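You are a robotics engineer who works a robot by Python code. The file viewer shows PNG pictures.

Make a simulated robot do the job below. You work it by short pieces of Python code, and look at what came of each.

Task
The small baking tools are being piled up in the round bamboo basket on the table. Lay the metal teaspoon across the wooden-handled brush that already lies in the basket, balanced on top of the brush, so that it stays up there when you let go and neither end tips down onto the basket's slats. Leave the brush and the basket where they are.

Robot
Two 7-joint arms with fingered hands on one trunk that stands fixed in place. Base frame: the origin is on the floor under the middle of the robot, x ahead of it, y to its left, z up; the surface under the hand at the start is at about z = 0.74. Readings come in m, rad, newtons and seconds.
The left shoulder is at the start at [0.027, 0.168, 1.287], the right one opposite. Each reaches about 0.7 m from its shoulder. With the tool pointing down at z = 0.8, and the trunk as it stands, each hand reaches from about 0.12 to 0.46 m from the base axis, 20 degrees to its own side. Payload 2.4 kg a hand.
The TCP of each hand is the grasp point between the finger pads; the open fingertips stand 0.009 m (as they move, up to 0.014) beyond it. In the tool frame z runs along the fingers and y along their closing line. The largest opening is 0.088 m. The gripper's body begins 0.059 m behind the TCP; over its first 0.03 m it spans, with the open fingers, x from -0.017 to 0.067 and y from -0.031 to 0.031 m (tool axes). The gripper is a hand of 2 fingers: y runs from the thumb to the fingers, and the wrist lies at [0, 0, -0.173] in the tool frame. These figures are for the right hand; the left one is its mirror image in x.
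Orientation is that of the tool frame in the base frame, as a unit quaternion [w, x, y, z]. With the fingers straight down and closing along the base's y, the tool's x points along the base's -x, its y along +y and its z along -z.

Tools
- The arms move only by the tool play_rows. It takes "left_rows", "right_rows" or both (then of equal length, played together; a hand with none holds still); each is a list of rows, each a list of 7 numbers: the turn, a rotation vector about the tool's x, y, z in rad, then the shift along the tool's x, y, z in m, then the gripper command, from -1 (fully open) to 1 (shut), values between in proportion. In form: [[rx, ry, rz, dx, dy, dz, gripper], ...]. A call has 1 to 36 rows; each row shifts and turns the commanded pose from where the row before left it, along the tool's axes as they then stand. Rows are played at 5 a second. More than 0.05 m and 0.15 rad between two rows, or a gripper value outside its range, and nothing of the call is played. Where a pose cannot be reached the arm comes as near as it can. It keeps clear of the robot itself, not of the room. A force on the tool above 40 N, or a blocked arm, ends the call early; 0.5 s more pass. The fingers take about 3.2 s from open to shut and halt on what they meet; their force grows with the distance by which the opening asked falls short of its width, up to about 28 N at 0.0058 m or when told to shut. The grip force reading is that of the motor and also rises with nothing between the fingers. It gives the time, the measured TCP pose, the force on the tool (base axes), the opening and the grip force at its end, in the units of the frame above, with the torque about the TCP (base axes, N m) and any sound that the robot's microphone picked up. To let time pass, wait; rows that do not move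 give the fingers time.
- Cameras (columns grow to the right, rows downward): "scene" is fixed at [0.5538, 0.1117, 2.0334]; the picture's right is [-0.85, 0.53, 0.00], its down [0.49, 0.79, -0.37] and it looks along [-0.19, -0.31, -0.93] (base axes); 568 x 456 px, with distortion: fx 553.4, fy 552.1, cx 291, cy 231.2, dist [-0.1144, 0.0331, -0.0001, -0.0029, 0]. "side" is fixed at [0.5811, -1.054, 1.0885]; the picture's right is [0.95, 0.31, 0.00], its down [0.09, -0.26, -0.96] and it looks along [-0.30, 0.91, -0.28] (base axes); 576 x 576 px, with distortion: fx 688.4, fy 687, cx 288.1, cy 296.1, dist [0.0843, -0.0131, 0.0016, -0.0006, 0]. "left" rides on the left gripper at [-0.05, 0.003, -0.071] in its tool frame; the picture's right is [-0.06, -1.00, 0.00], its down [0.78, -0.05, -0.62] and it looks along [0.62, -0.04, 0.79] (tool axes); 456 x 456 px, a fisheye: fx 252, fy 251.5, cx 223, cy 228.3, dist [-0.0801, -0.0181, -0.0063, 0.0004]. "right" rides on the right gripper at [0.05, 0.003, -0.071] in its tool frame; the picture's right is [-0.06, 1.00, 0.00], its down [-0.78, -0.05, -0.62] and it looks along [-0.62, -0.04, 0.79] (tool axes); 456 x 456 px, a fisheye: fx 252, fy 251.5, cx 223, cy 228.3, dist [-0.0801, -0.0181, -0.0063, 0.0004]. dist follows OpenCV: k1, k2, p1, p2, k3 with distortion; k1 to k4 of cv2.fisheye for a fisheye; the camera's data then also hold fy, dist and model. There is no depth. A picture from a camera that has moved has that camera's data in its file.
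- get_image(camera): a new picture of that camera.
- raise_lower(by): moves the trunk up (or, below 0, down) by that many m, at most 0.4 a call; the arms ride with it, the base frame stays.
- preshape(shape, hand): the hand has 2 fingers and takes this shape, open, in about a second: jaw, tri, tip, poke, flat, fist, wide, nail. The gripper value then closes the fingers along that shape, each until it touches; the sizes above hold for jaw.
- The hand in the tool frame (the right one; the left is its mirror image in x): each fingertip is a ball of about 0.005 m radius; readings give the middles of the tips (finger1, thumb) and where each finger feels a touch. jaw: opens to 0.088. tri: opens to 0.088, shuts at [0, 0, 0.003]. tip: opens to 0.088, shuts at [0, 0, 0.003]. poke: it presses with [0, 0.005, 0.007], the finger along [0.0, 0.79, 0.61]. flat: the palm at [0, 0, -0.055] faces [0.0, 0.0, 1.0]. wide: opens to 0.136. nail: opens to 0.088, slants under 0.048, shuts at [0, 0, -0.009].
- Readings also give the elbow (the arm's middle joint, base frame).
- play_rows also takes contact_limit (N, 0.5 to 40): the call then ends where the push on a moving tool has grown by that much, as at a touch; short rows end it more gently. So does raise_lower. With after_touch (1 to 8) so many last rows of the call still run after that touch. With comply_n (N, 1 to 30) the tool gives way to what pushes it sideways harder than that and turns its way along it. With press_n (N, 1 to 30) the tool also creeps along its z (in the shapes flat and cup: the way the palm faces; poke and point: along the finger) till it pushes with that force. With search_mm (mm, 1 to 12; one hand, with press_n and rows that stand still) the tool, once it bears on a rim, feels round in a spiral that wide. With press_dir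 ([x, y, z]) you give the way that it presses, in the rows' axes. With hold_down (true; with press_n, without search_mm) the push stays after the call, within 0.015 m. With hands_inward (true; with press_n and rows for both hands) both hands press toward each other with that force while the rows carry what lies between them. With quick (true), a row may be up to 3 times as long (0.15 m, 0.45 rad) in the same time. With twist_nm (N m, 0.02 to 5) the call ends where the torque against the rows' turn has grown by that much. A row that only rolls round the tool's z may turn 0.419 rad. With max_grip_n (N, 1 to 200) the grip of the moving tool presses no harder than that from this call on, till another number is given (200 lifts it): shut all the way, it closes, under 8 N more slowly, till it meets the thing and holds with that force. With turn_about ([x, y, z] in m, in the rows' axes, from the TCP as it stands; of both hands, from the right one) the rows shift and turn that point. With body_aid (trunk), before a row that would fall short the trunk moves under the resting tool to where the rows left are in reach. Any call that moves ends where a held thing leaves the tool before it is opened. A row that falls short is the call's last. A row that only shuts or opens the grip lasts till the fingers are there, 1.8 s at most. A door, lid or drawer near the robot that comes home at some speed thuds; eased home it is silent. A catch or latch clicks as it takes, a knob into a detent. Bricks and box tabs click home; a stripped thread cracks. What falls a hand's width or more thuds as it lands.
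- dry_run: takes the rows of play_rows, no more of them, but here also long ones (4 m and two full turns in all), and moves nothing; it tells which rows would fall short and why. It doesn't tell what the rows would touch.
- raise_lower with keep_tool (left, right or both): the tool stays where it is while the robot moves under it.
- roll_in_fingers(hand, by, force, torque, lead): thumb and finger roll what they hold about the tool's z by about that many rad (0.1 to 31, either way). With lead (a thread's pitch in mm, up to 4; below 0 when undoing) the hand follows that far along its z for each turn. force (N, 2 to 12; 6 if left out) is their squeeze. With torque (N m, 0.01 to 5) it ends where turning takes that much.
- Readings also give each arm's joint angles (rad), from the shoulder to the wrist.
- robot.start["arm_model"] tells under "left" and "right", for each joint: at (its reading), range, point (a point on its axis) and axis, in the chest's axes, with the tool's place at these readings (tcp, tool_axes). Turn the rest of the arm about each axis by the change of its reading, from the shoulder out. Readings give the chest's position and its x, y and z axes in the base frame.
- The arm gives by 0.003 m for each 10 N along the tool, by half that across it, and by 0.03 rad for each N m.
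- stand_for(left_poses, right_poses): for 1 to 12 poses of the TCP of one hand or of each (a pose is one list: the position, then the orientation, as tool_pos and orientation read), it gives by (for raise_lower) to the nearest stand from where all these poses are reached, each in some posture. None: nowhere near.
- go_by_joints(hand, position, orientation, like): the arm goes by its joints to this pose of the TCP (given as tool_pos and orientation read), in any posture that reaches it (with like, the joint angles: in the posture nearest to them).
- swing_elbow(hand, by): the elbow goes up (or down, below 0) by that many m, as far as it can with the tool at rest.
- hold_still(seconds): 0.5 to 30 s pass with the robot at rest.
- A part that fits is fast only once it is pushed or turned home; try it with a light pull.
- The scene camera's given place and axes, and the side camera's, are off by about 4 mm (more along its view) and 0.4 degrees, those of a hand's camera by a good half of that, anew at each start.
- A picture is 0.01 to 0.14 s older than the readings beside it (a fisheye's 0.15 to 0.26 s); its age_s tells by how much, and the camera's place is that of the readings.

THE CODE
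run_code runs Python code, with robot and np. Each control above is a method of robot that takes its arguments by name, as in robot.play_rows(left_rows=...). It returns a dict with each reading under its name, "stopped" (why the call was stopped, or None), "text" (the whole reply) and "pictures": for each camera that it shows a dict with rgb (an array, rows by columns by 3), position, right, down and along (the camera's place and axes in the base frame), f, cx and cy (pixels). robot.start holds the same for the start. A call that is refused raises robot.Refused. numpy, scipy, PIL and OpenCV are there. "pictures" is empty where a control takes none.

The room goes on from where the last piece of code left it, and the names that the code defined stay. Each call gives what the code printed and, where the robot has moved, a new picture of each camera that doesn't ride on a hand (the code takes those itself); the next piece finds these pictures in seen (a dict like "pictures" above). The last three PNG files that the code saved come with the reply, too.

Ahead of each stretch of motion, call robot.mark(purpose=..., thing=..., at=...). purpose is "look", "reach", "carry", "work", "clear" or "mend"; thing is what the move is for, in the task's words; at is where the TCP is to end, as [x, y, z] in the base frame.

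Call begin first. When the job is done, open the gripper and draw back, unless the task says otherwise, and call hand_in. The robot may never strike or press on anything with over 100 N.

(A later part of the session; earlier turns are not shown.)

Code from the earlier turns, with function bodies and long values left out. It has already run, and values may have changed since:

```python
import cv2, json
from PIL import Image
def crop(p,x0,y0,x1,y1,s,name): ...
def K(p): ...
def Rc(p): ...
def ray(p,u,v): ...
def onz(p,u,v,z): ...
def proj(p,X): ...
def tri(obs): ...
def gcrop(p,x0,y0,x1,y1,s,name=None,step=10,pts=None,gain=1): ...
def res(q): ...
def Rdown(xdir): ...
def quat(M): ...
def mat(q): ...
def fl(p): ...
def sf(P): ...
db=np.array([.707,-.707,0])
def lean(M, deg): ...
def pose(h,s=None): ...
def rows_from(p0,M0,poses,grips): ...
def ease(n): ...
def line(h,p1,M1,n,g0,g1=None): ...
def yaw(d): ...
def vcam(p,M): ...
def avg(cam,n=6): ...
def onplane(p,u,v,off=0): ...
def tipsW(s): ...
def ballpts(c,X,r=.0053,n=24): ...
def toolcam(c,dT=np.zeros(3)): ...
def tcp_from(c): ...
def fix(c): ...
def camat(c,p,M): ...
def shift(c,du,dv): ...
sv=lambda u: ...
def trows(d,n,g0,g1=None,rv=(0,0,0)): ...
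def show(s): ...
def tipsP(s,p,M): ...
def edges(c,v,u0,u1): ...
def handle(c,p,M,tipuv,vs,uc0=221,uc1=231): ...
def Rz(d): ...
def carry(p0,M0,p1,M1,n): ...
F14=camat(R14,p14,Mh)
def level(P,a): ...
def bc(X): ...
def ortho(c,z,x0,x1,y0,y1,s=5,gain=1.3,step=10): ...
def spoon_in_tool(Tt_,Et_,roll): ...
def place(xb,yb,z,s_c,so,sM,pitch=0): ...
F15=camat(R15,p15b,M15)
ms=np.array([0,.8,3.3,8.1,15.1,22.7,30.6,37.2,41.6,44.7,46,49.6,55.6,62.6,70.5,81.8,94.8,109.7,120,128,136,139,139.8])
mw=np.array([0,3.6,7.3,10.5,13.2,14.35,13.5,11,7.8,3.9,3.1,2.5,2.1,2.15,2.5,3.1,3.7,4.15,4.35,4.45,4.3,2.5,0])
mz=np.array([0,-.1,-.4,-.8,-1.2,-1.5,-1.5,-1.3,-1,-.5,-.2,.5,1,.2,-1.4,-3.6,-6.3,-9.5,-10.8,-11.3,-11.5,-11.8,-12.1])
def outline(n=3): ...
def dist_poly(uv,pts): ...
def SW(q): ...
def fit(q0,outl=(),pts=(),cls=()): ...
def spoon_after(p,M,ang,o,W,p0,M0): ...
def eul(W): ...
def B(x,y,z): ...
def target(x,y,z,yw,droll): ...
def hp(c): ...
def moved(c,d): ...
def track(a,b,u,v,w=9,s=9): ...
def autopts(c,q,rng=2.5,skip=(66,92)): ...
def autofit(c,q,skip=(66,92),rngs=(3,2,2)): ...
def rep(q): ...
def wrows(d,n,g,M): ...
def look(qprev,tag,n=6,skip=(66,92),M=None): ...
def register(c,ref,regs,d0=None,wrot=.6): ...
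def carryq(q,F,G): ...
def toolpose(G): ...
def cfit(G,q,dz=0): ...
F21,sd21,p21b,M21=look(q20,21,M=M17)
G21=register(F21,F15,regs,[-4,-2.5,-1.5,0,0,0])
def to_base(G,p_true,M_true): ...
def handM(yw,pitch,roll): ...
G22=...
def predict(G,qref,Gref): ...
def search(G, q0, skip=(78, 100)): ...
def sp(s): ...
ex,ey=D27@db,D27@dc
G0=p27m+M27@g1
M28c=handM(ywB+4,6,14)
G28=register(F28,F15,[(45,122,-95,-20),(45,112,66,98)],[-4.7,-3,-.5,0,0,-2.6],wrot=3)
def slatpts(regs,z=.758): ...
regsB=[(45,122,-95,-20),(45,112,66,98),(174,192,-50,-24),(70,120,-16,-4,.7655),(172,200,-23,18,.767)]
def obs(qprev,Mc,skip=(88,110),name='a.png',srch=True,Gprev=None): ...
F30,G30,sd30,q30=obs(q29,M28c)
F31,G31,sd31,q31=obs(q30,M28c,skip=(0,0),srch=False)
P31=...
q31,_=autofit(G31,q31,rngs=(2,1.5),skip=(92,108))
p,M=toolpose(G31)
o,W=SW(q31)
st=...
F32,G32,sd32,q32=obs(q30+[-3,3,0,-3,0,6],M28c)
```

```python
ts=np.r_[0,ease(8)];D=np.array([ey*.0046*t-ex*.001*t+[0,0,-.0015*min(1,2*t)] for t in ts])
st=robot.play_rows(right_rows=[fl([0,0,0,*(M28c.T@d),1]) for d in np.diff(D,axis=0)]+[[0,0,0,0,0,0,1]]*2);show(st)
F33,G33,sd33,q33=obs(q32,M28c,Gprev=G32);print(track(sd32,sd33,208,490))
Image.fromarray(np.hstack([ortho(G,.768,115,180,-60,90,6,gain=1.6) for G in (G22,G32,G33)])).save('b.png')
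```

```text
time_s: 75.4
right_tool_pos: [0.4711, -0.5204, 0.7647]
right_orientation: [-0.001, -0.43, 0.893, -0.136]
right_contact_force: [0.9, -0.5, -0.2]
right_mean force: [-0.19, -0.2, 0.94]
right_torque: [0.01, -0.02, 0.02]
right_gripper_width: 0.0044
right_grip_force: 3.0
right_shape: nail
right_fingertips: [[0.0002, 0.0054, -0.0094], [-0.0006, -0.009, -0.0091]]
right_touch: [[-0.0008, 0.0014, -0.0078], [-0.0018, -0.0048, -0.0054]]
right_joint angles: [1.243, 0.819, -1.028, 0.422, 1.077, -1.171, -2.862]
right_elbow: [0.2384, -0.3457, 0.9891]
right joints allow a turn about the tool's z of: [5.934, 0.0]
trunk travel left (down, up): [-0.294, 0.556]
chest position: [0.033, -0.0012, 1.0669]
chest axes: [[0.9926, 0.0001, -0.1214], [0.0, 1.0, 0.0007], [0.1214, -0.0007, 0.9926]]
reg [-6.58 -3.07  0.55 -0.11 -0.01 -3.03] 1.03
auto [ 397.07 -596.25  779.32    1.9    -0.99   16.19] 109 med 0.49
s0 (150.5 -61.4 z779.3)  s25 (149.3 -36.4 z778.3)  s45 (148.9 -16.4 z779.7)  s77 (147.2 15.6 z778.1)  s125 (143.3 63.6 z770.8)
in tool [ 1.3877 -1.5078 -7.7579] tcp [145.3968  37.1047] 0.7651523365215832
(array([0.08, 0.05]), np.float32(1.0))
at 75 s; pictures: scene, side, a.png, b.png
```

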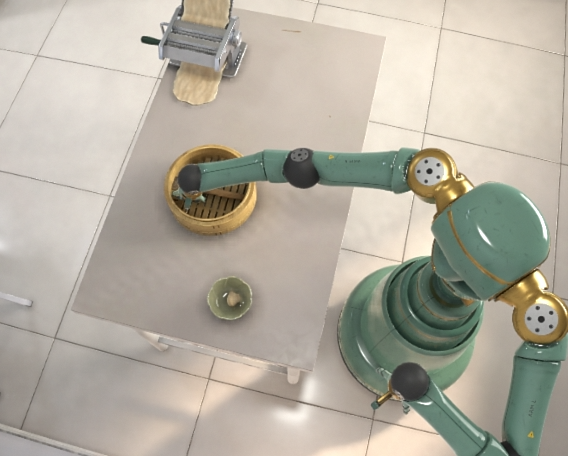

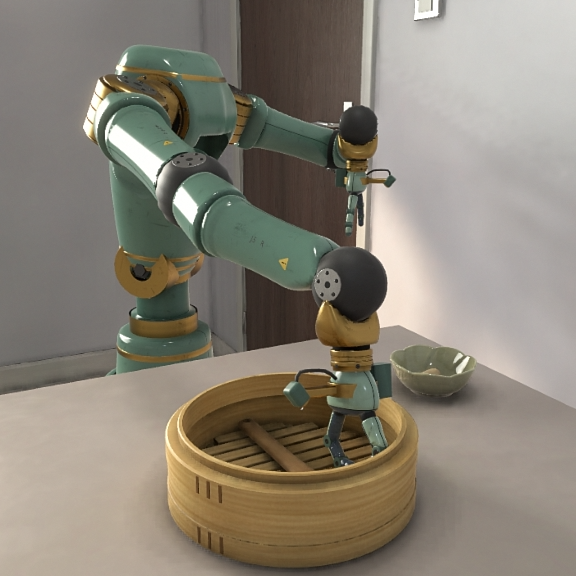

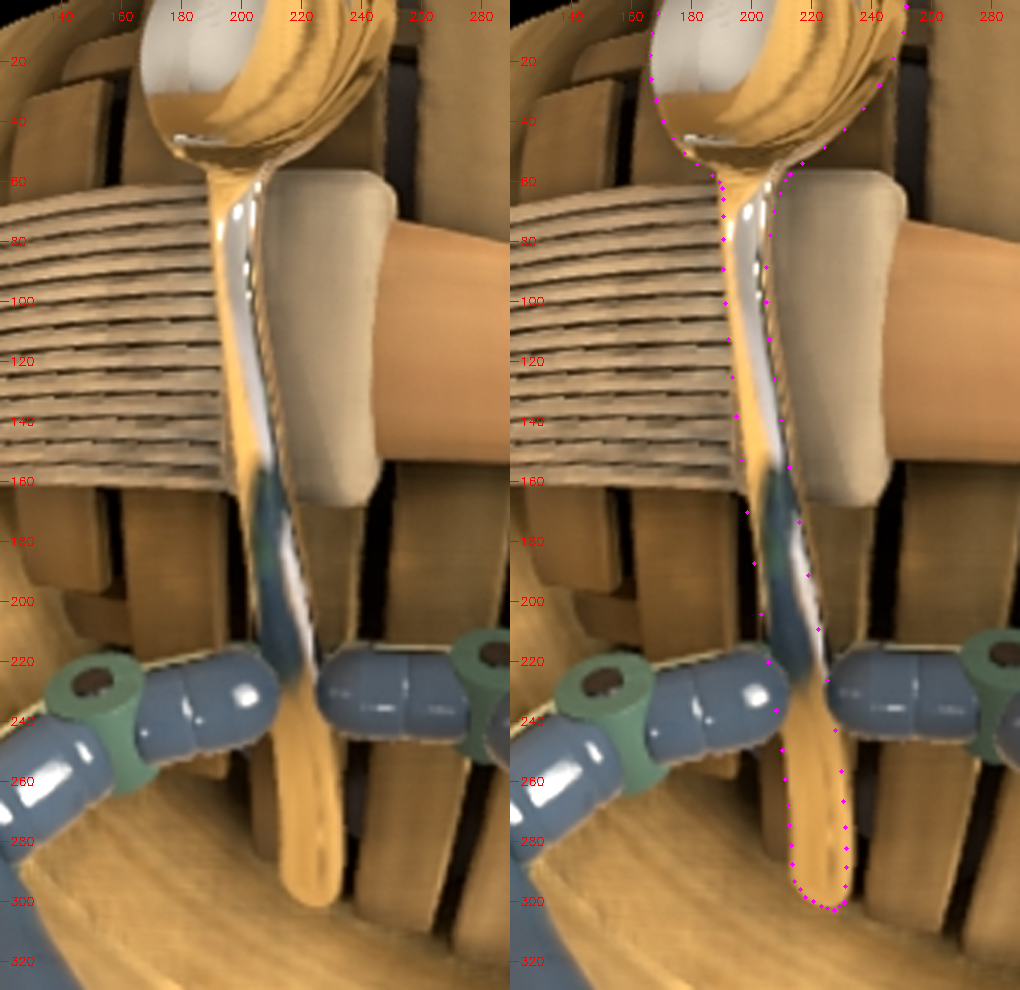

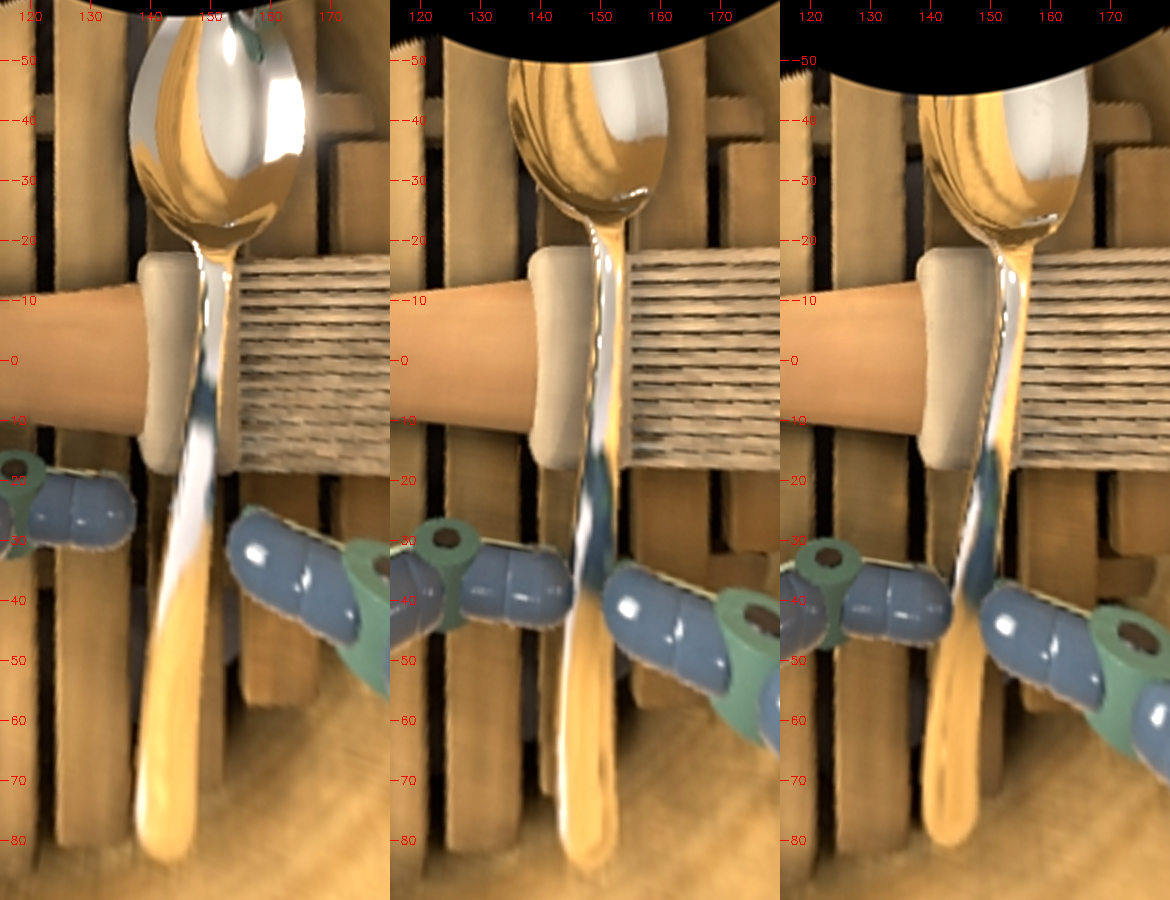

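```python
st=robot.play_rows(right_rows=wrows(ey*.0011,3,1,M28c)+[[0,0,0,0,0,0,1]]*2);show(st)
F34,G34,sd34,q34=obs(q33,M28c,Gprev=G33,srch=False);print(track(sd33,sd34,208,490),track(F33,F34,240,160),track(F33,F34,242,62))
```

```text
time_s: 76.5
right_tool_pos: [0.4703, -0.5205, 0.7646]
right_orientation: [0.0, -0.43, 0.893, -0.135]
right_contact_force: [-0.5, -0.3, -0.4]
right_mean force: [-0.41, -0.51, 0.12]
right_torque: [0.01, 0.01, -0.03]
right_gripper_width: 0.004
right_grip_force: 2.9
right_shape: nail
right_fingertips: [[-0.0003, 0.0054, -0.009], [0.0, -0.0091, -0.0098]]
right_touch: [[-0.0004, 0.002, -0.007], [-0.0022, -0.0053, -0.0045]]
right_joint angles: [1.246, 0.81, -1.028, 0.412, 1.075, -1.169, -2.864]
right_elbow: [0.2391, -0.3473, 0.9888]
right joints allow a turn about the tool's z of: [5.934, 0.0]
trunk travel left (down, up): [-0.294, 0.556]
chest position: [0.033, -0.0012, 1.0669]
chest axes: [[0.9926, 0.0001, -0.1214], [0.0, 1.0, 0.0008], [0.1214, -0.0008, 0.9926]]
reg [-5.58 -2.57  0.36 -0.13 -0.01 -3.26] 1.04
auto [ 397.23 -596.    779.84    2.63   -0.37    9.34] 112 med 0.41
s0 (150.5 -61.1 z779.8)  s25 (149.1 -36.1 z778.5)  s45 (148.3 -16.2 z779.7)  s77 (146.5 15.8 z777.7)  s125 (142.9 63.7 z769.7)
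in tool [ 1.8754 -0.8978 -7.3642] tcp [145.4893  37.8634] 0.7648817821811449
(array([ 1.02, -0.  ]), np.float32(0.98)) (array([ 0.65, -3.04]), np.float32(0.99)) (array([ 0.07, -2.41]), np.float32(0.98))
at 77 s; pictures: scene, side, a.png
```

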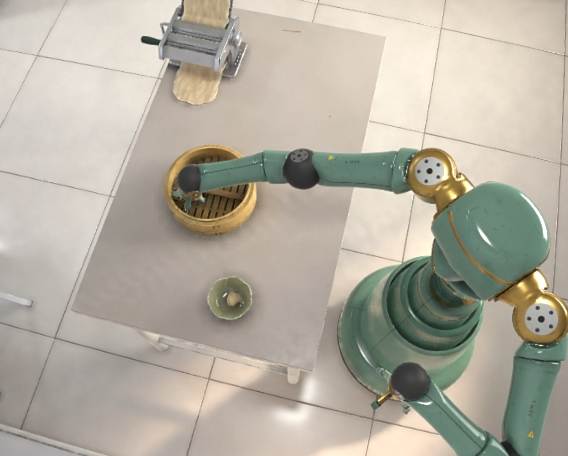

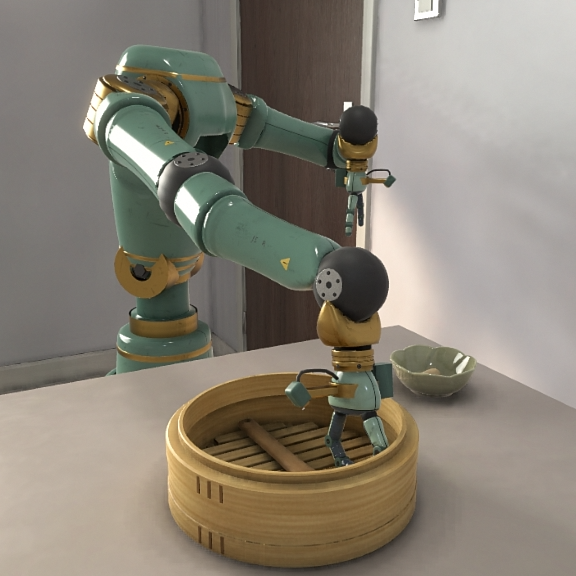

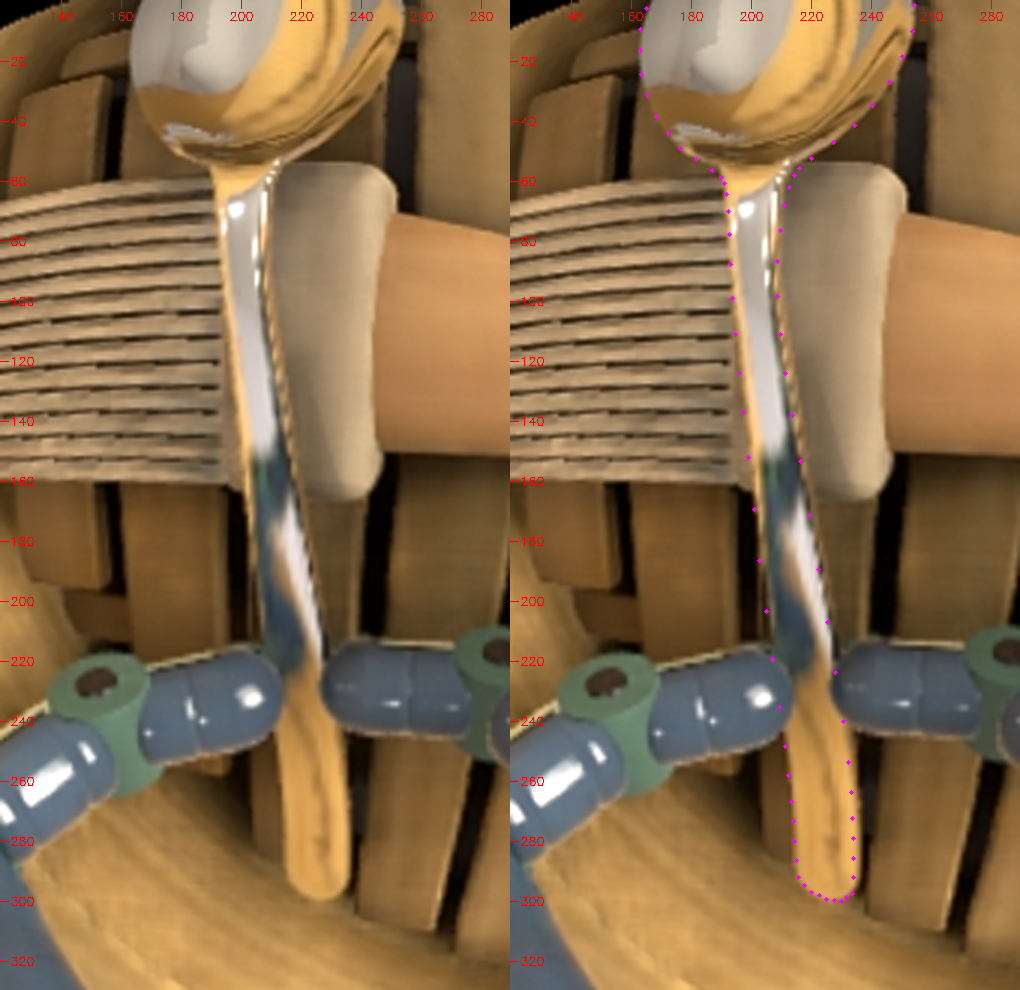

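```python
robot.mark(purpose='clear',thing='metal teaspoon',at=[.4705,-.5205,.765])
st=robot.play_rows(right_rows=[[0,0,0,0,0,0,.84],[0,0,0,0,0,0,.72]]+[[0,0,0,0,0,0,.72]]*4);show(st)
F35,G35,sd35,q35=obs(q34+[0,0,-3,0,-1.5,-8],M28c,skip=(0,0));print(track(sd34,sd35,208,490))
```

```text
time_s: 78.3
right_tool_pos: [0.4704, -0.5203, 0.7646]
right_orientation: [0.0, -0.43, 0.893, -0.135]
right_contact_force: [-0.6, 0.0, 0.1]
right_mean force: [-0.41, 0.23, -0.03]
right_torque: [-0.01, -0.02, 0.0]
right_gripper_width: 0.0114
right_grip_force: 0.1
right_shape: nail
right_fingertips: [[-0.0003, 0.0109, -0.0086], [-0.0005, -0.0112, -0.0094]]
right_touch: [-, [-0.003, -0.0439, -0.0307]]
right_joint angles: [1.246, 0.812, -1.028, 0.414, 1.075, -1.169, -2.864]
right_elbow: [0.2391, -0.3473, 0.9888]
right joints allow a turn about the tool's z of: [5.934, 0.0]
trunk travel left (down, up): [-0.294, 0.556]
chest position: [0.033, -0.0011, 1.0669]
chest axes: [[0.9926, 0.0001, -0.1214], [0.0, 1.0, 0.0007], [0.1214, -0.0007, 0.9926]]
reg [-6.36 -2.88  0.52 -0.09 -0.02 -3.56] 1.04
auto [ 399.89 -598.92  765.56    6.84   -7.57  -19.37] 111 med 0.37
s0 (154.4 -61.3 z765.6)  s25 (151.9 -36.4 z767.5)  s45 (149.2 -16.9 z771.1)  s77 (146.2 14.9 z773.2)  s125 (143.1 63.5 z771.6)
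in tool [ 1.4347 -1.4857 -5.3807] tcp [145.227  37.279] 0.7651075619760155
(array([1.43, 0.01]), np.float32(0.85))
at 78 s; pictures: scene, side, a.png
```

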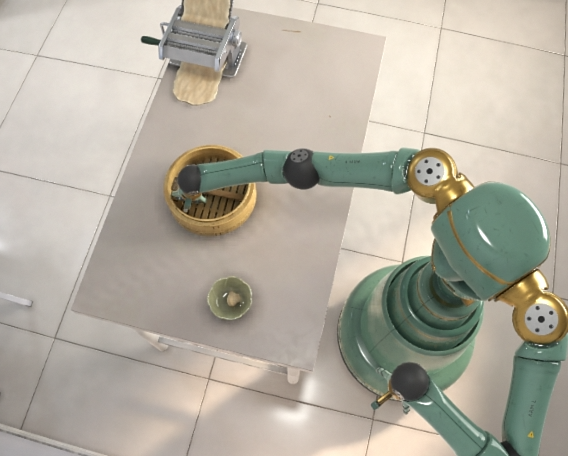

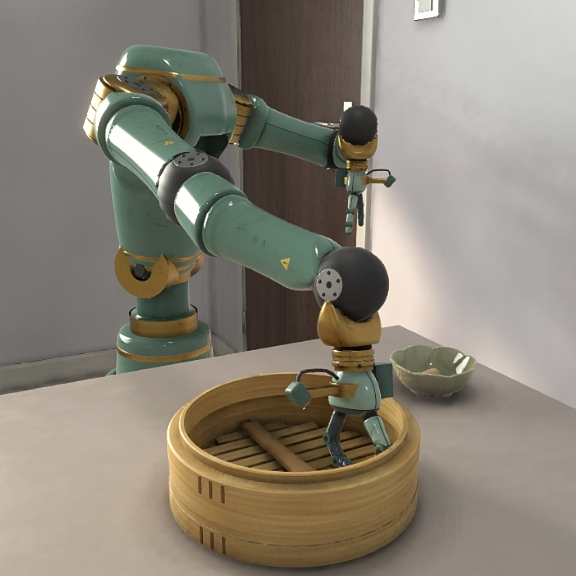

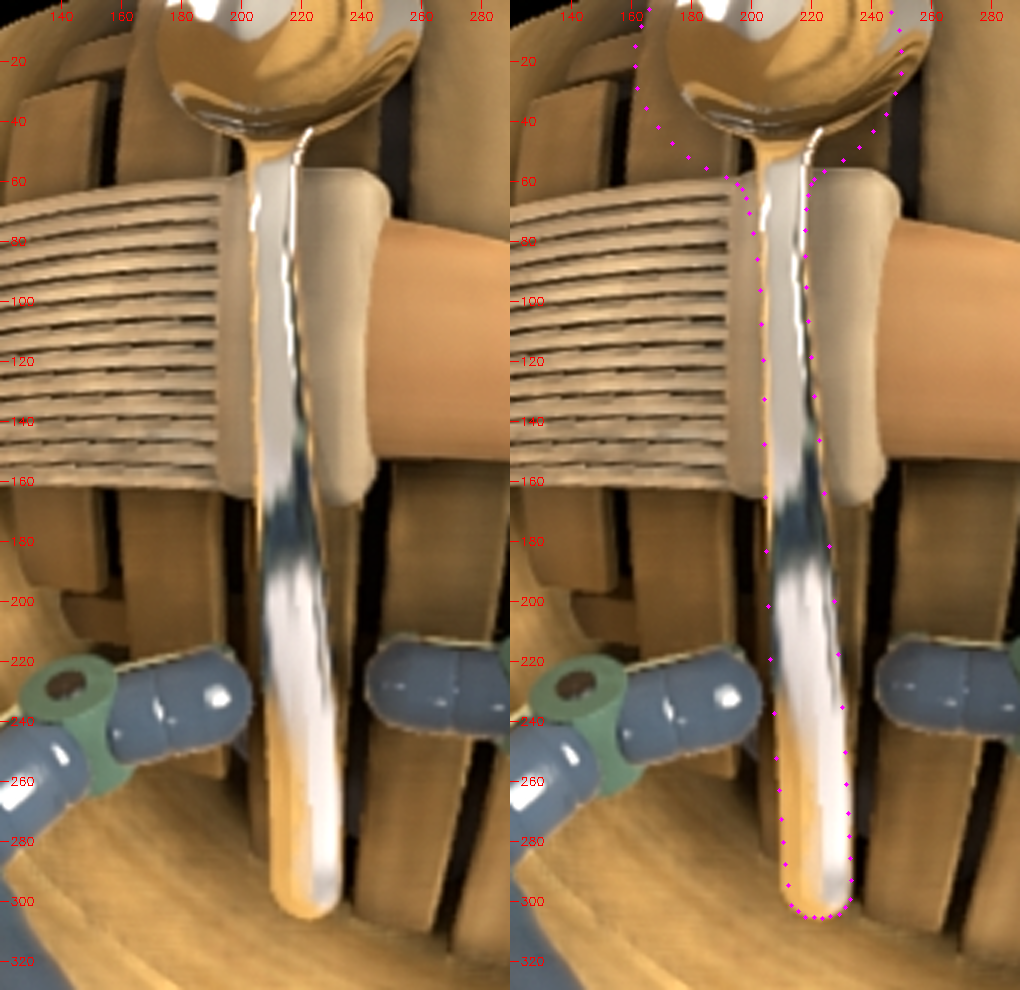

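```python
show(st)
```

```text
time_s: 78.3
right_tool_pos: [0.4704, -0.5203, 0.7646]
right_orientation: [0.0, -0.43, 0.893, -0.135]
right_contact_force: [-0.6, 0.0, 0.1]
right_mean force: [-0.41, 0.23, -0.03]
right_torque: [-0.01, -0.02, 0.0]
right_gripper_width: 0.0114
right_grip_force: 0.1
right_shape: nail
right_fingertips: [[-0.0003, 0.0109, -0.0086], [-0.0005, -0.0112, -0.0094]]
right_touch: [-, [-0.003, -0.0439, -0.0307]]
right_joint angles: [1.246, 0.812, -1.028, 0.414, 1.075, -1.169, -2.864]
right_elbow: [0.2391, -0.3473, 0.9888]
right joints allow a turn about the tool's z of: [5.934, 0.0]
trunk travel left (down, up): [-0.294, 0.556]
chest position: [0.033, -0.0011, 1.0669]
chest axes: [[0.9926, 0.0001, -0.1214], [0.0, 1.0, 0.0007], [0.1214, -0.0007, 0.9926]]
at 78 s; pictures: none, as the robot has not moved
```

```python
F36,s36,pb36,M36=look(q35,0,M=M28c)
G36=register(F36,F15,regsB,[-6.3,-2.9,0.4,0,0,-3.5],wrot=3)
gcrop(F36,120,0,320,340,3,'a.png',step=20,gain=1.4)
sc36=avg('scene',4)
u,v=proj(sc36,np.array([[0.41,-0.515,0.77]]))[0];u=int(u);v=int(v)
gcrop(sc36,u-60,v-60,u+60,v+60,7,'b.png',step=20)
Image.fromarray(s36['rgb']).save('c.png')
print(np.c_[ms,mw,mz].round(2))
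```

```text
reg [-6.37 -2.89  0.46 -0.09 -0.01 -3.54] 1.04
[[  0.     0.     0.  ]
 [  0.8    3.6   -0.1 ]
 [  3.3    7.3   -0.4 ]
 [  8.1   10.5   -0.8 ]
 [ 15.1   13.2   -1.2 ]
 [ 22.7   14.35  -1.5 ]
 [ 30.6   13.5   -1.5 ]
 [ 37.2   11.    -1.3 ]
 [ 41.6    7.8   -1.  ]
 [ 44.7    3.9   -0.5 ]
 [ 46.     3.1   -0.2 ]
 [ 49.6    2.5    0.5 ]
 [ 55.6    2.1    1.  ]
 [ 62.6    2.15   0.2 ]
 [ 70.5    2.5   -1.4 ]
 [ 81.8    3.1   -3.6 ]
 [ 94.8    3.7   -6.3 ]
 [109.7    4.15  -9.5 ]
 [120.     4.35 -10.8 ]
 [128.     4.45 -11.3 ]
 [136.     4.3  -11.5 ]
 [139.     2.5  -11.8 ]
 [139.8    0.   -12.1 ]]
at 78 s; pictures: a.png, b.png, c.png
```

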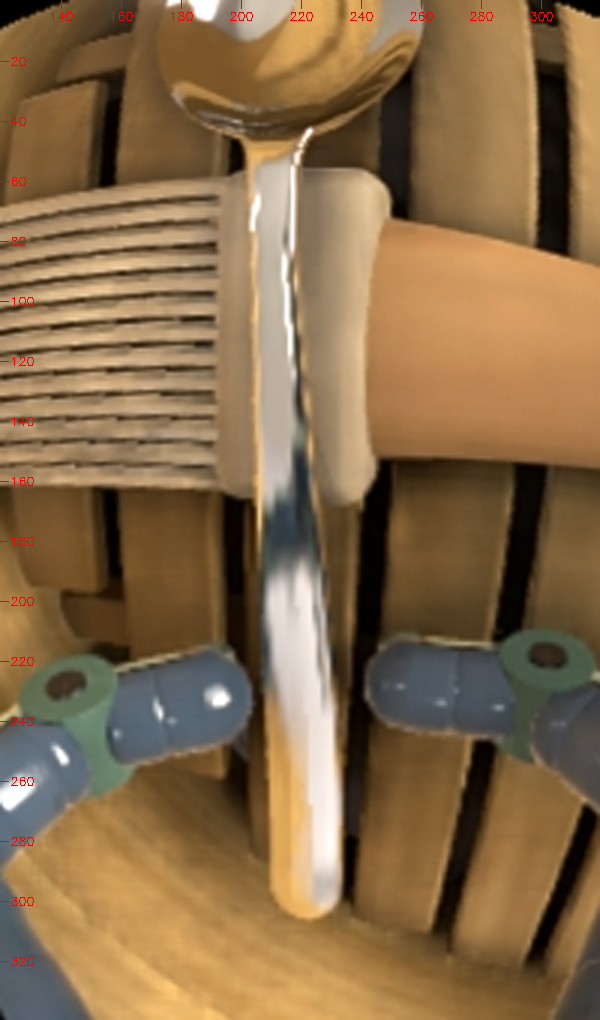

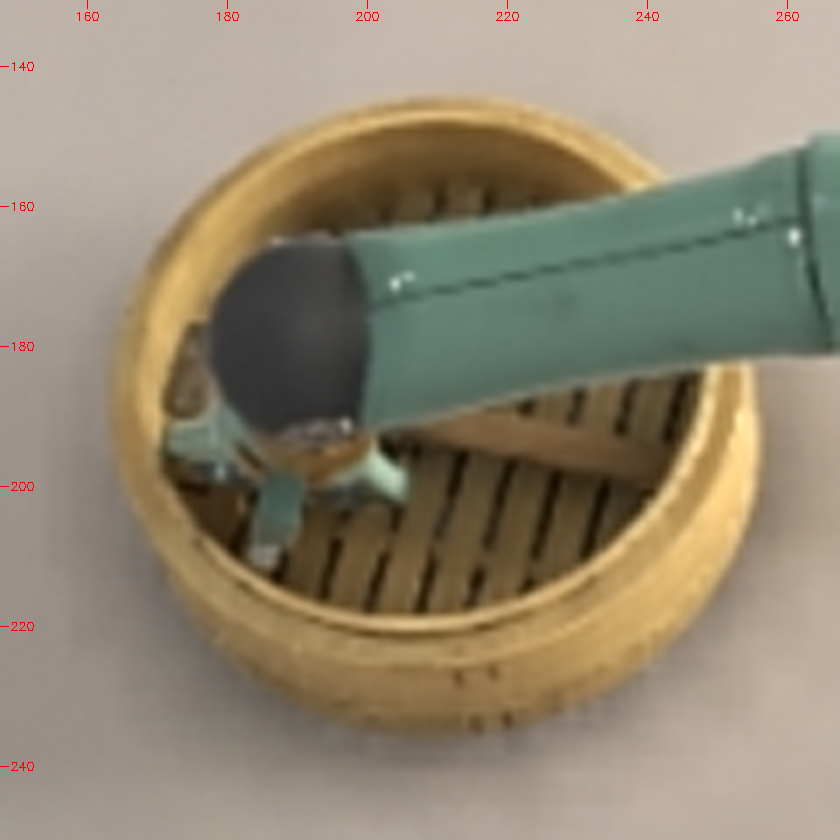

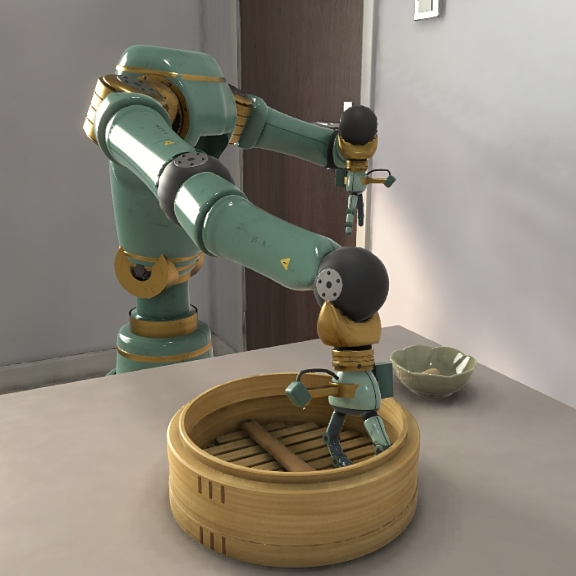

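```python
cp=lambda P:[(120+x/3-.5,y/3-.5) for x,y in P]
P=cp([(163,5),(159,40),(165,78),(185,108),(215,130),(243,142),(316,133),(355,115),(390,88),(413,50),(422,10),(250,180),(298,180),(252,300),(304,300),(254,400),(313,400),(257,500),(321,500),(261,600),(329,600),(265,700),(336,700),(269,800),(341,800),(271,880),(343,880),(306,919),(283,911),(330,909)])
print(q35)
q36=fit(q34 if 'q34' in globals() else q35,[(G36,P)]);rep(q36)
q36,Pa=autofit(G36,q36,skip=(0,0),rngs=(3,2,1.5));rep(q36)
o,W=SW(q36)
Image.fromarray(np.hstack([gcrop(F36,140,0,290,330,3,gain=1.4,step=20,pts=PP) for PP in (None,proj(G36,o+outline(2)@W.T))])).save('a.png')
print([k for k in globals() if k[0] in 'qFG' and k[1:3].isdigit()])
```

```text
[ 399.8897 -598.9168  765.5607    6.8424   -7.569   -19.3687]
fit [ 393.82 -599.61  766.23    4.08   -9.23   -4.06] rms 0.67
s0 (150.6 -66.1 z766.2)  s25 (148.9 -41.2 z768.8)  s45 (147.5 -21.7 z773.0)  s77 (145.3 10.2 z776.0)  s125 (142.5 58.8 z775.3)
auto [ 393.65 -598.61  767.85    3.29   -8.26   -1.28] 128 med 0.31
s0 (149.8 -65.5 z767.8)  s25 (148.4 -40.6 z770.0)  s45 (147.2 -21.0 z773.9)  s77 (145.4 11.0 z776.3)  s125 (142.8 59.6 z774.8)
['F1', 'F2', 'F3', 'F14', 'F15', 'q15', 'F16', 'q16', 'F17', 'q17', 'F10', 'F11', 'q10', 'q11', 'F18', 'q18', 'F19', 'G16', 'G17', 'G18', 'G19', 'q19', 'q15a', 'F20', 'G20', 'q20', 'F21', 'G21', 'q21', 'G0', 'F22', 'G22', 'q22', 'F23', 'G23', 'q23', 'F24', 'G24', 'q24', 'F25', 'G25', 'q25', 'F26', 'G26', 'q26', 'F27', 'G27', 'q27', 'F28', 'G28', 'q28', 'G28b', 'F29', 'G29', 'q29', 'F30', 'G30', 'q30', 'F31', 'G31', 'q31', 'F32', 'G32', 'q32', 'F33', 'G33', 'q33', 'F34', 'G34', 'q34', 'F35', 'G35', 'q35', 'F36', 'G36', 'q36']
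at 78 s; pictures: a.png
```

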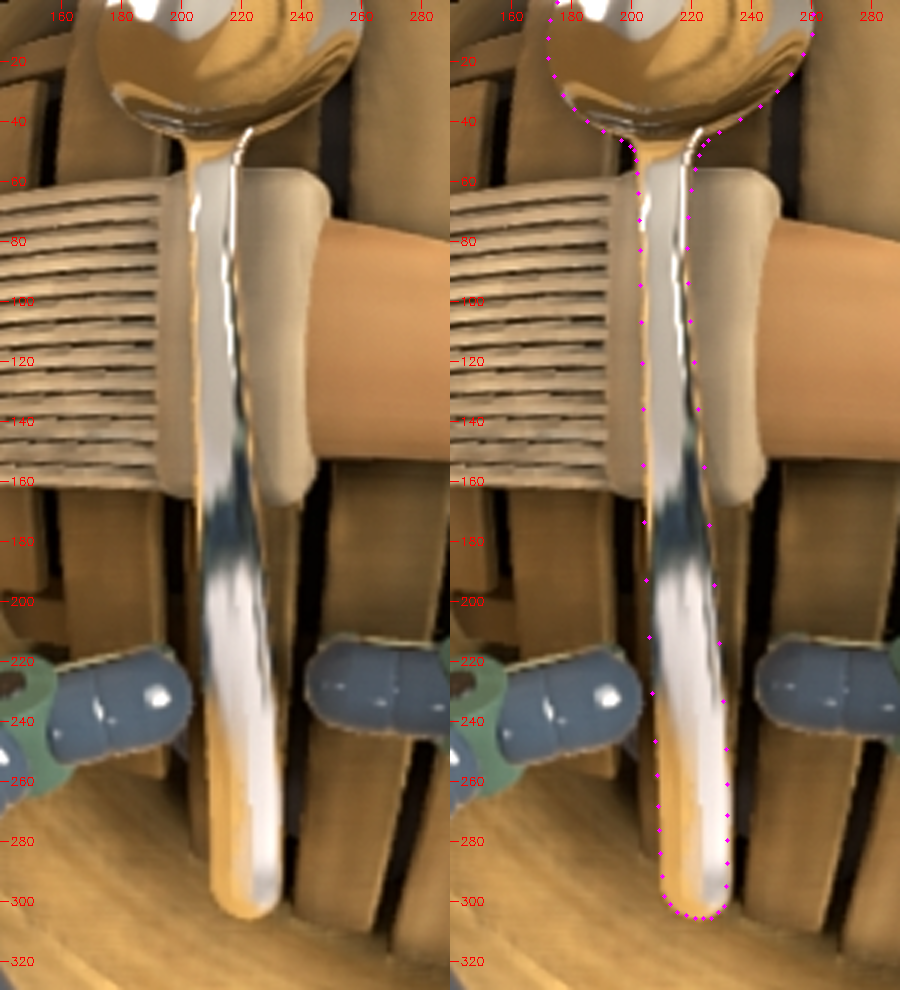

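```python
def prof(q):
    o,W=SW(q);S=np.linspace(0,139.8,300);X=o+np.c_[S,0*S,np.interp(S,ms,mz)]/1000@W.T
    b=np.array([bc(x) for x in X]);z=X[:,2]*1000
    f=lambda y:(np.interp(y,b[:,1],S),np.interp(y,b[:,1],z))
    return 'x%.0f '%np.interp(0,b[:,1],b[:,0])+' '.join('y%.0f:s%.1f z%.1f |'%(y,*f(y)) for y in(-18,0,17))+' z25 %.1f z125 %.1f  yaw %.1f pitch %.1f roll %.1f'%(np.interp(25,S,z),np.interp(125,S,z),*q[3:])
for k in range(15,37):
    q=globals()['q%d'%k];G=globals().get('G%d'%k)
    s=''
    if G is not None:
        p,M=toolpose(G);tip=p+M@np.array([0,0,-.009]);s=' tip %.1f %.1f %.1f'%(*bc(tip),tip[2]*1000)
    print(k,prof(q),s)
ims=[gcrop(globals()['F%d'%k],140,0,300,330,1.5,gain=1.4,step=100) for k in range(19,37)]
for k,im in zip(range(19,37),ims): cv2.putText(im,str(k),(190,480),0,.8,(255,255,255),2)
Image.fromarray(np.vstack([np.hstack(ims[:6]),np.hstack(ims[6:12])])).save('a.png')
Image.fromarray(np.hstack(ims[12:])).save('b.png')
```

```text
15 x126 y-18:s38.0 z776.6 | y0:s59.3 z787.0 | y17:s76.9 z791.5 | z25 771.0 z125 804.4  yaw 13.8 pitch -24.5 roll -21.7 
16 x146 y-18:s45.6 z774.9 | y0:s63.9 z778.1 | y17:s80.7 z777.7 | z25 770.3 z125 777.6  yaw 5.5 pitch -9.5 roll -12.1  tip 143.5 15.3 780.0
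17 x147 y-18:s42.9 z774.3 | y0:s61.2 z777.4 | y17:s78.0 z776.1 | z25 771.6 z125 773.1  yaw 2.5 pitch -6.3 roll -5.8  tip 142.8 15.8 777.5
18 x147 y-18:s42.7 z772.9 | y0:s61.1 z776.6 | y17:s77.8 z775.8 | z25 769.7 z125 774.2  yaw 2.8 pitch -8.0 roll -5.4  tip 142.7 15.6 777.8
19 x146 y-18:s45.8 z772.6 | y0:s63.9 z774.9 | y17:s80.7 z773.6 | z25 768.9 z125 771.2  yaw -0.1 pitch -6.8 roll -0.0  tip 143.1 14.9 776.4
20 x146 y-18:s45.6 z773.1 | y0:s63.9 z775.6 | y17:s80.6 z774.6 | z25 769.3 z125 772.9  yaw 6.6 pitch -7.3 roll -17.5  tip 142.6 15.5 778.2
21 x147 y-18:s46.4 z772.9 | y0:s64.5 z774.9 | y17:s81.3 z773.4 | z25 769.2 z125 770.7  yaw 4.9 pitch -6.4 roll -0.4  tip 142.7 15.0 781.4
22 x147 y-18:s45.9 z772.8 | y0:s64.1 z775.2 | y17:s80.9 z774.0 | z25 768.9 z125 772.0  yaw 5.0 pitch -7.2 roll -0.8  tip 143.7 24.4 774.5
23 x147 y-18:s46.0 z774.0 | y0:s64.2 z776.2 | y17:s81.0 z775.1 | z25 770.3 z125 773.0  yaw 2.8 pitch -6.8 roll 16.5  tip 143.6 23.9 775.0
24 x147 y-18:s44.6 z775.5 | y0:s63.1 z779.7 | y17:s79.9 z780.1 | z25 770.6 z125 782.0  yaw 1.4 pitch -11.6 roll 21.9  tip 143.1 25.1 781.9
25 x147 y-18:s45.2 z778.9 | y0:s63.2 z778.8 | y17:s80.5 z775.0 | z25 778.4 z125 766.1  yaw 5.0 pitch 1.7 roll 11.5  tip 143.1 24.4 774.4
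26 x151 y-18:s47.7 z773.4 | y0:s65.9 z775.7 | y17:s82.6 z775.1 | z25 768.3 z125 774.5  yaw -3.5 pitch -9.0 roll -4.8  tip 141.8 25.2 780.1
27 x151 y-18:s47.7 z773.5 | y0:s65.8 z775.6 | y17:s82.6 z774.8 | z25 768.6 z125 773.8  yaw -3.8 pitch -8.5 roll -3.9  tip 151.2 25.9 776.0
28 x153 y-18:s46.6 z774.0 | y0:s65.1 z776.1 | y17:s82.2 z774.8 | z25 770.0 z125 772.7  yaw 11.6 pitch -7.1 roll 4.0  tip 140.8 37.4 773.5
29 x153 y-18:s47.0 z774.4 | y0:s65.5 z776.4 | y17:s82.5 z775.2 | z25 770.2 z125 773.3  yaw 11.5 pitch -7.3 roll 1.1  tip 144.6 32.6 775.2
30 x151 y-18:s47.8 z774.3 | y0:s66.1 z775.9 | y17:s82.9 z774.7 | z25 769.8 z125 772.8  yaw 7.6 pitch -7.2 roll -3.2  tip 143.9 33.7 777.1
31 x147 y-18:s48.4 z774.6 | y0:s66.6 z776.6 | y17:s83.5 z776.0 | z25 769.2 z125 775.5  yaw -7.6 pitch -9.1 roll 1.8  tip 146.0 33.6 777.5
32 x148 y-18:s47.8 z777.9 | y0:s65.8 z778.8 | y17:s82.6 z777.0 | z25 774.5 z125 773.6  yaw -1.0 pitch -4.6 roll 20.8  tip 144.6 33.5 775.9
33 x149 y-18:s43.4 z779.4 | y0:s61.5 z780.7 | y17:s78.4 z777.8 | z25 778.3 z125 770.8  yaw 1.9 pitch -1.0 roll 16.2  tip 143.1 37.9 773.8
34 x148 y-18:s43.2 z779.4 | y0:s61.2 z780.6 | y17:s78.2 z777.5 | z25 778.5 z125 769.7  yaw 2.6 pitch -0.4 roll 9.3  tip 143.2 38.7 773.6
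35 x147 y-18:s43.9 z770.8 | y0:s62.3 z774.0 | y17:s79.0 z773.1 | z25 767.5 z125 771.6  yaw 6.8 pitch -7.6 roll -19.4  tip 143.0 38.1 773.8
36 x146 y-18:s48.1 z775.0 | y0:s66.2 z776.8 | y17:s82.9 z776.0 | z25 770.0 z125 774.8  yaw 3.3 pitch -8.3 roll -1.3  tip 143.0 38.1 773.7
at 78 s; pictures: a.png, b.png
```

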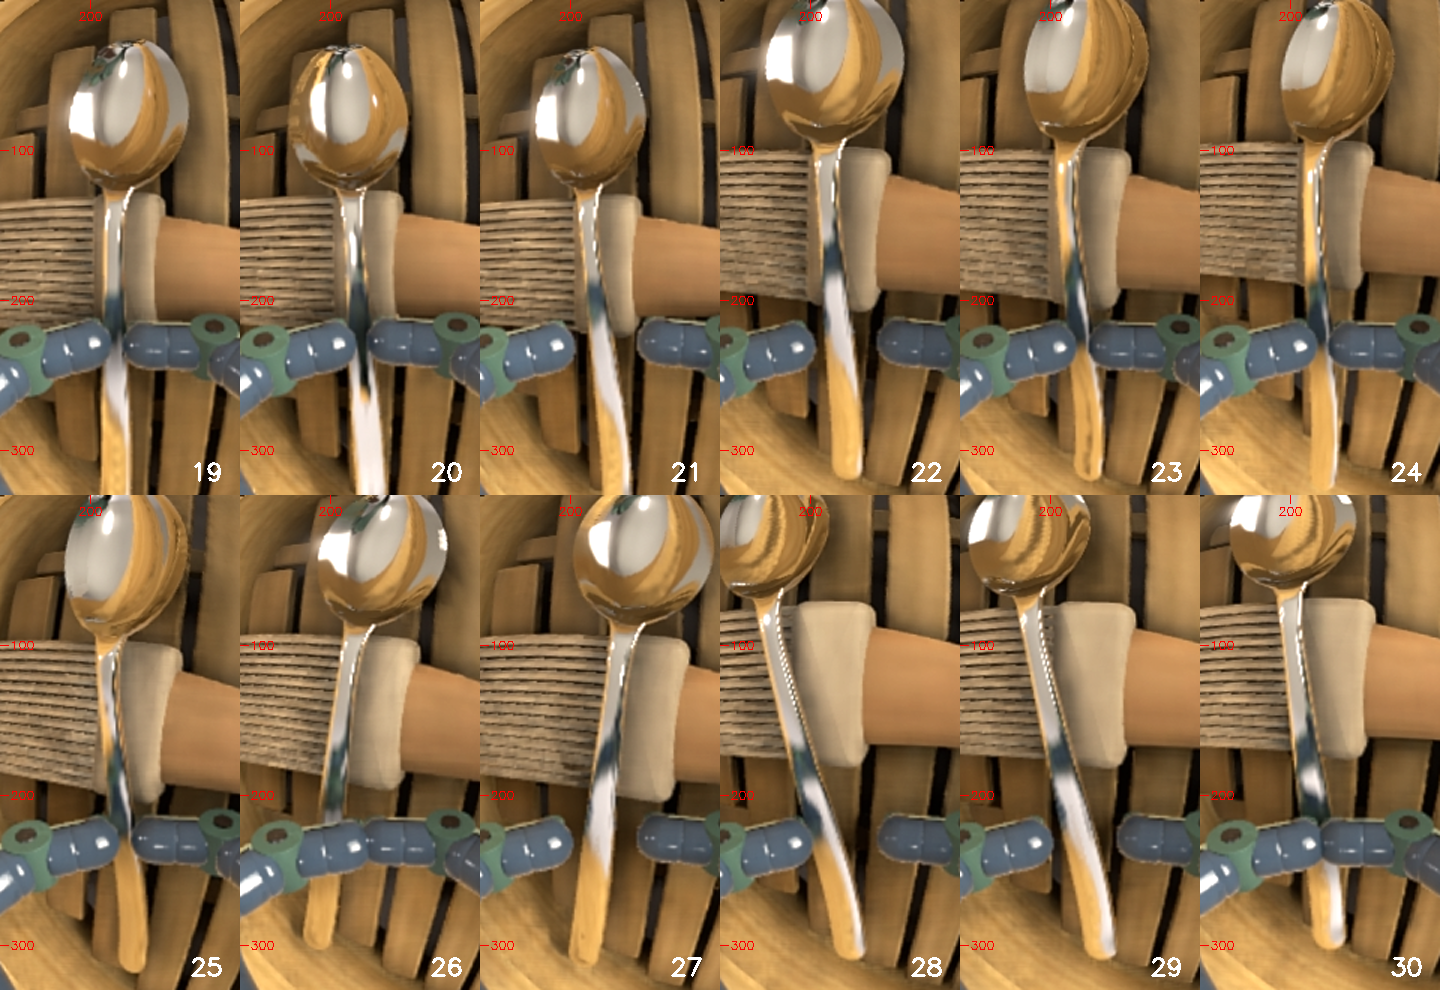

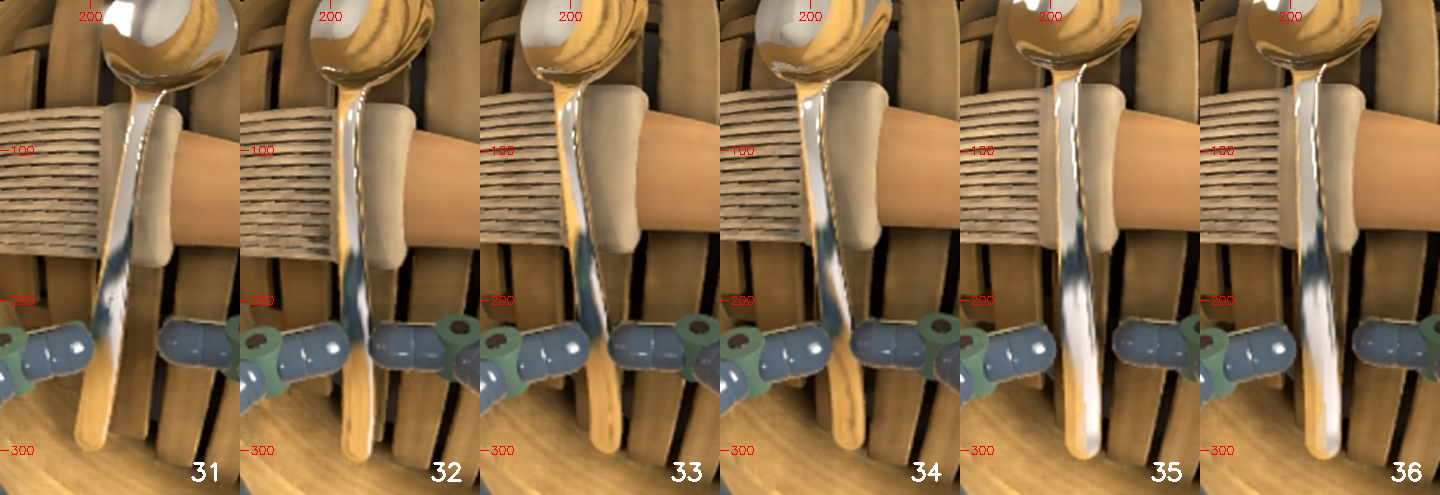

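```python
for k in (15,19,21,22,28,31,36):
    G=globals().get('G%d'%k,F15);p=G['position'];print(k,np.round(bc(p),1),round(p[2]*1000,1))
print('F14',np.round(bc(F14['position']),1),F14['position'][2],'G0',np.round(bc(G0['position']),1),G0['position'][2])
ims=[ortho(G,.769,90,200,-30,30,6,1.4) for G in (G21,G28,G31,G36)]
Image.fromarray(np.vstack([np.hstack(ims[:2]),np.hstack(ims[2:])])).save('a.png')
Image.fromarray(np.hstack([gcrop(F,0,0,456,456,1.6,step=50,gain=1.3) for F in (F14,F15)])).save('b.png')
gcrop(s36,215,400,365,490,7,'c.png',gain=1.5)
```

```text
15 [ 97.5 -10.7] 870.7
19 [120.3 -15.3] 850.6
21 [119.8 -15.1] 855.7
22 [127.1 -22.4] 841.3
28 [125.1  -8.5] 841.2
31 [130.  -12.2] 845.2
36 [126.7  -7.6] 841.4
Traceback (most recent call last):
  File "code78", line 3, in <module>
    print('F14',np.round(bc(F14['position']),1),F14['position'][2],'G0',np.round(bc(G0['position']),1),G0['position'][2])
                                                                                    ~~^^^^^^^^^^^^
IndexError: only integers, slices (`:`), ellipsis (`...`), numpy.newaxis (`None`) and integer or boolean arrays are valid indices
at 78 s; pictures: none, as the robot has not moved
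```

```python
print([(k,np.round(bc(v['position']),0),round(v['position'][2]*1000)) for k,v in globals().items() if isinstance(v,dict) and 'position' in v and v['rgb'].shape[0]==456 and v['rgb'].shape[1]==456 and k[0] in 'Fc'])
ims=[ortho(G,.769,90,200,-30,30,6,1.4) for G in (G21,G28,G31,G36)]
Image.fromarray(np.vstack([np.hstack(ims[:2]),np.hstack(ims[2:])])).save('a.png')
Image.fromarray(np.hstack([gcrop(F,0,0,456,456,1.6,step=50,gain=1.3) for F in (F21,F15)])).save('b.png')
gcrop(s36,215,400,365,490,7,'c.png',gain=1.5)
```

```text
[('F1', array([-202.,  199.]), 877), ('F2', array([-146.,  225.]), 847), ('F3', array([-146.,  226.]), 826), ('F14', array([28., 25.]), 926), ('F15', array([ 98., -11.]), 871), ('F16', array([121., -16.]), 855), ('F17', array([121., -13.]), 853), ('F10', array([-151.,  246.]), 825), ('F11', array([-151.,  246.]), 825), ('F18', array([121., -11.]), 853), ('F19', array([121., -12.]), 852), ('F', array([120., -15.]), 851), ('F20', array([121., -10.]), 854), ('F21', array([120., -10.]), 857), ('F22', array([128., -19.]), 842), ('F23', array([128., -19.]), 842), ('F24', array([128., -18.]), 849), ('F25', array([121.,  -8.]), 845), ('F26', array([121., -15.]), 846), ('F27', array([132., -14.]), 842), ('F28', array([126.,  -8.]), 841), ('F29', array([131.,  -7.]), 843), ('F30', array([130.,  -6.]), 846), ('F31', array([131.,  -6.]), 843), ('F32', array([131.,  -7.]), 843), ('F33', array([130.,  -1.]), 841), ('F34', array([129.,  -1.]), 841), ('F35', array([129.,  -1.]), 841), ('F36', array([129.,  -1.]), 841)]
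at 78 s; pictures: a.png, b.png, c.png
```

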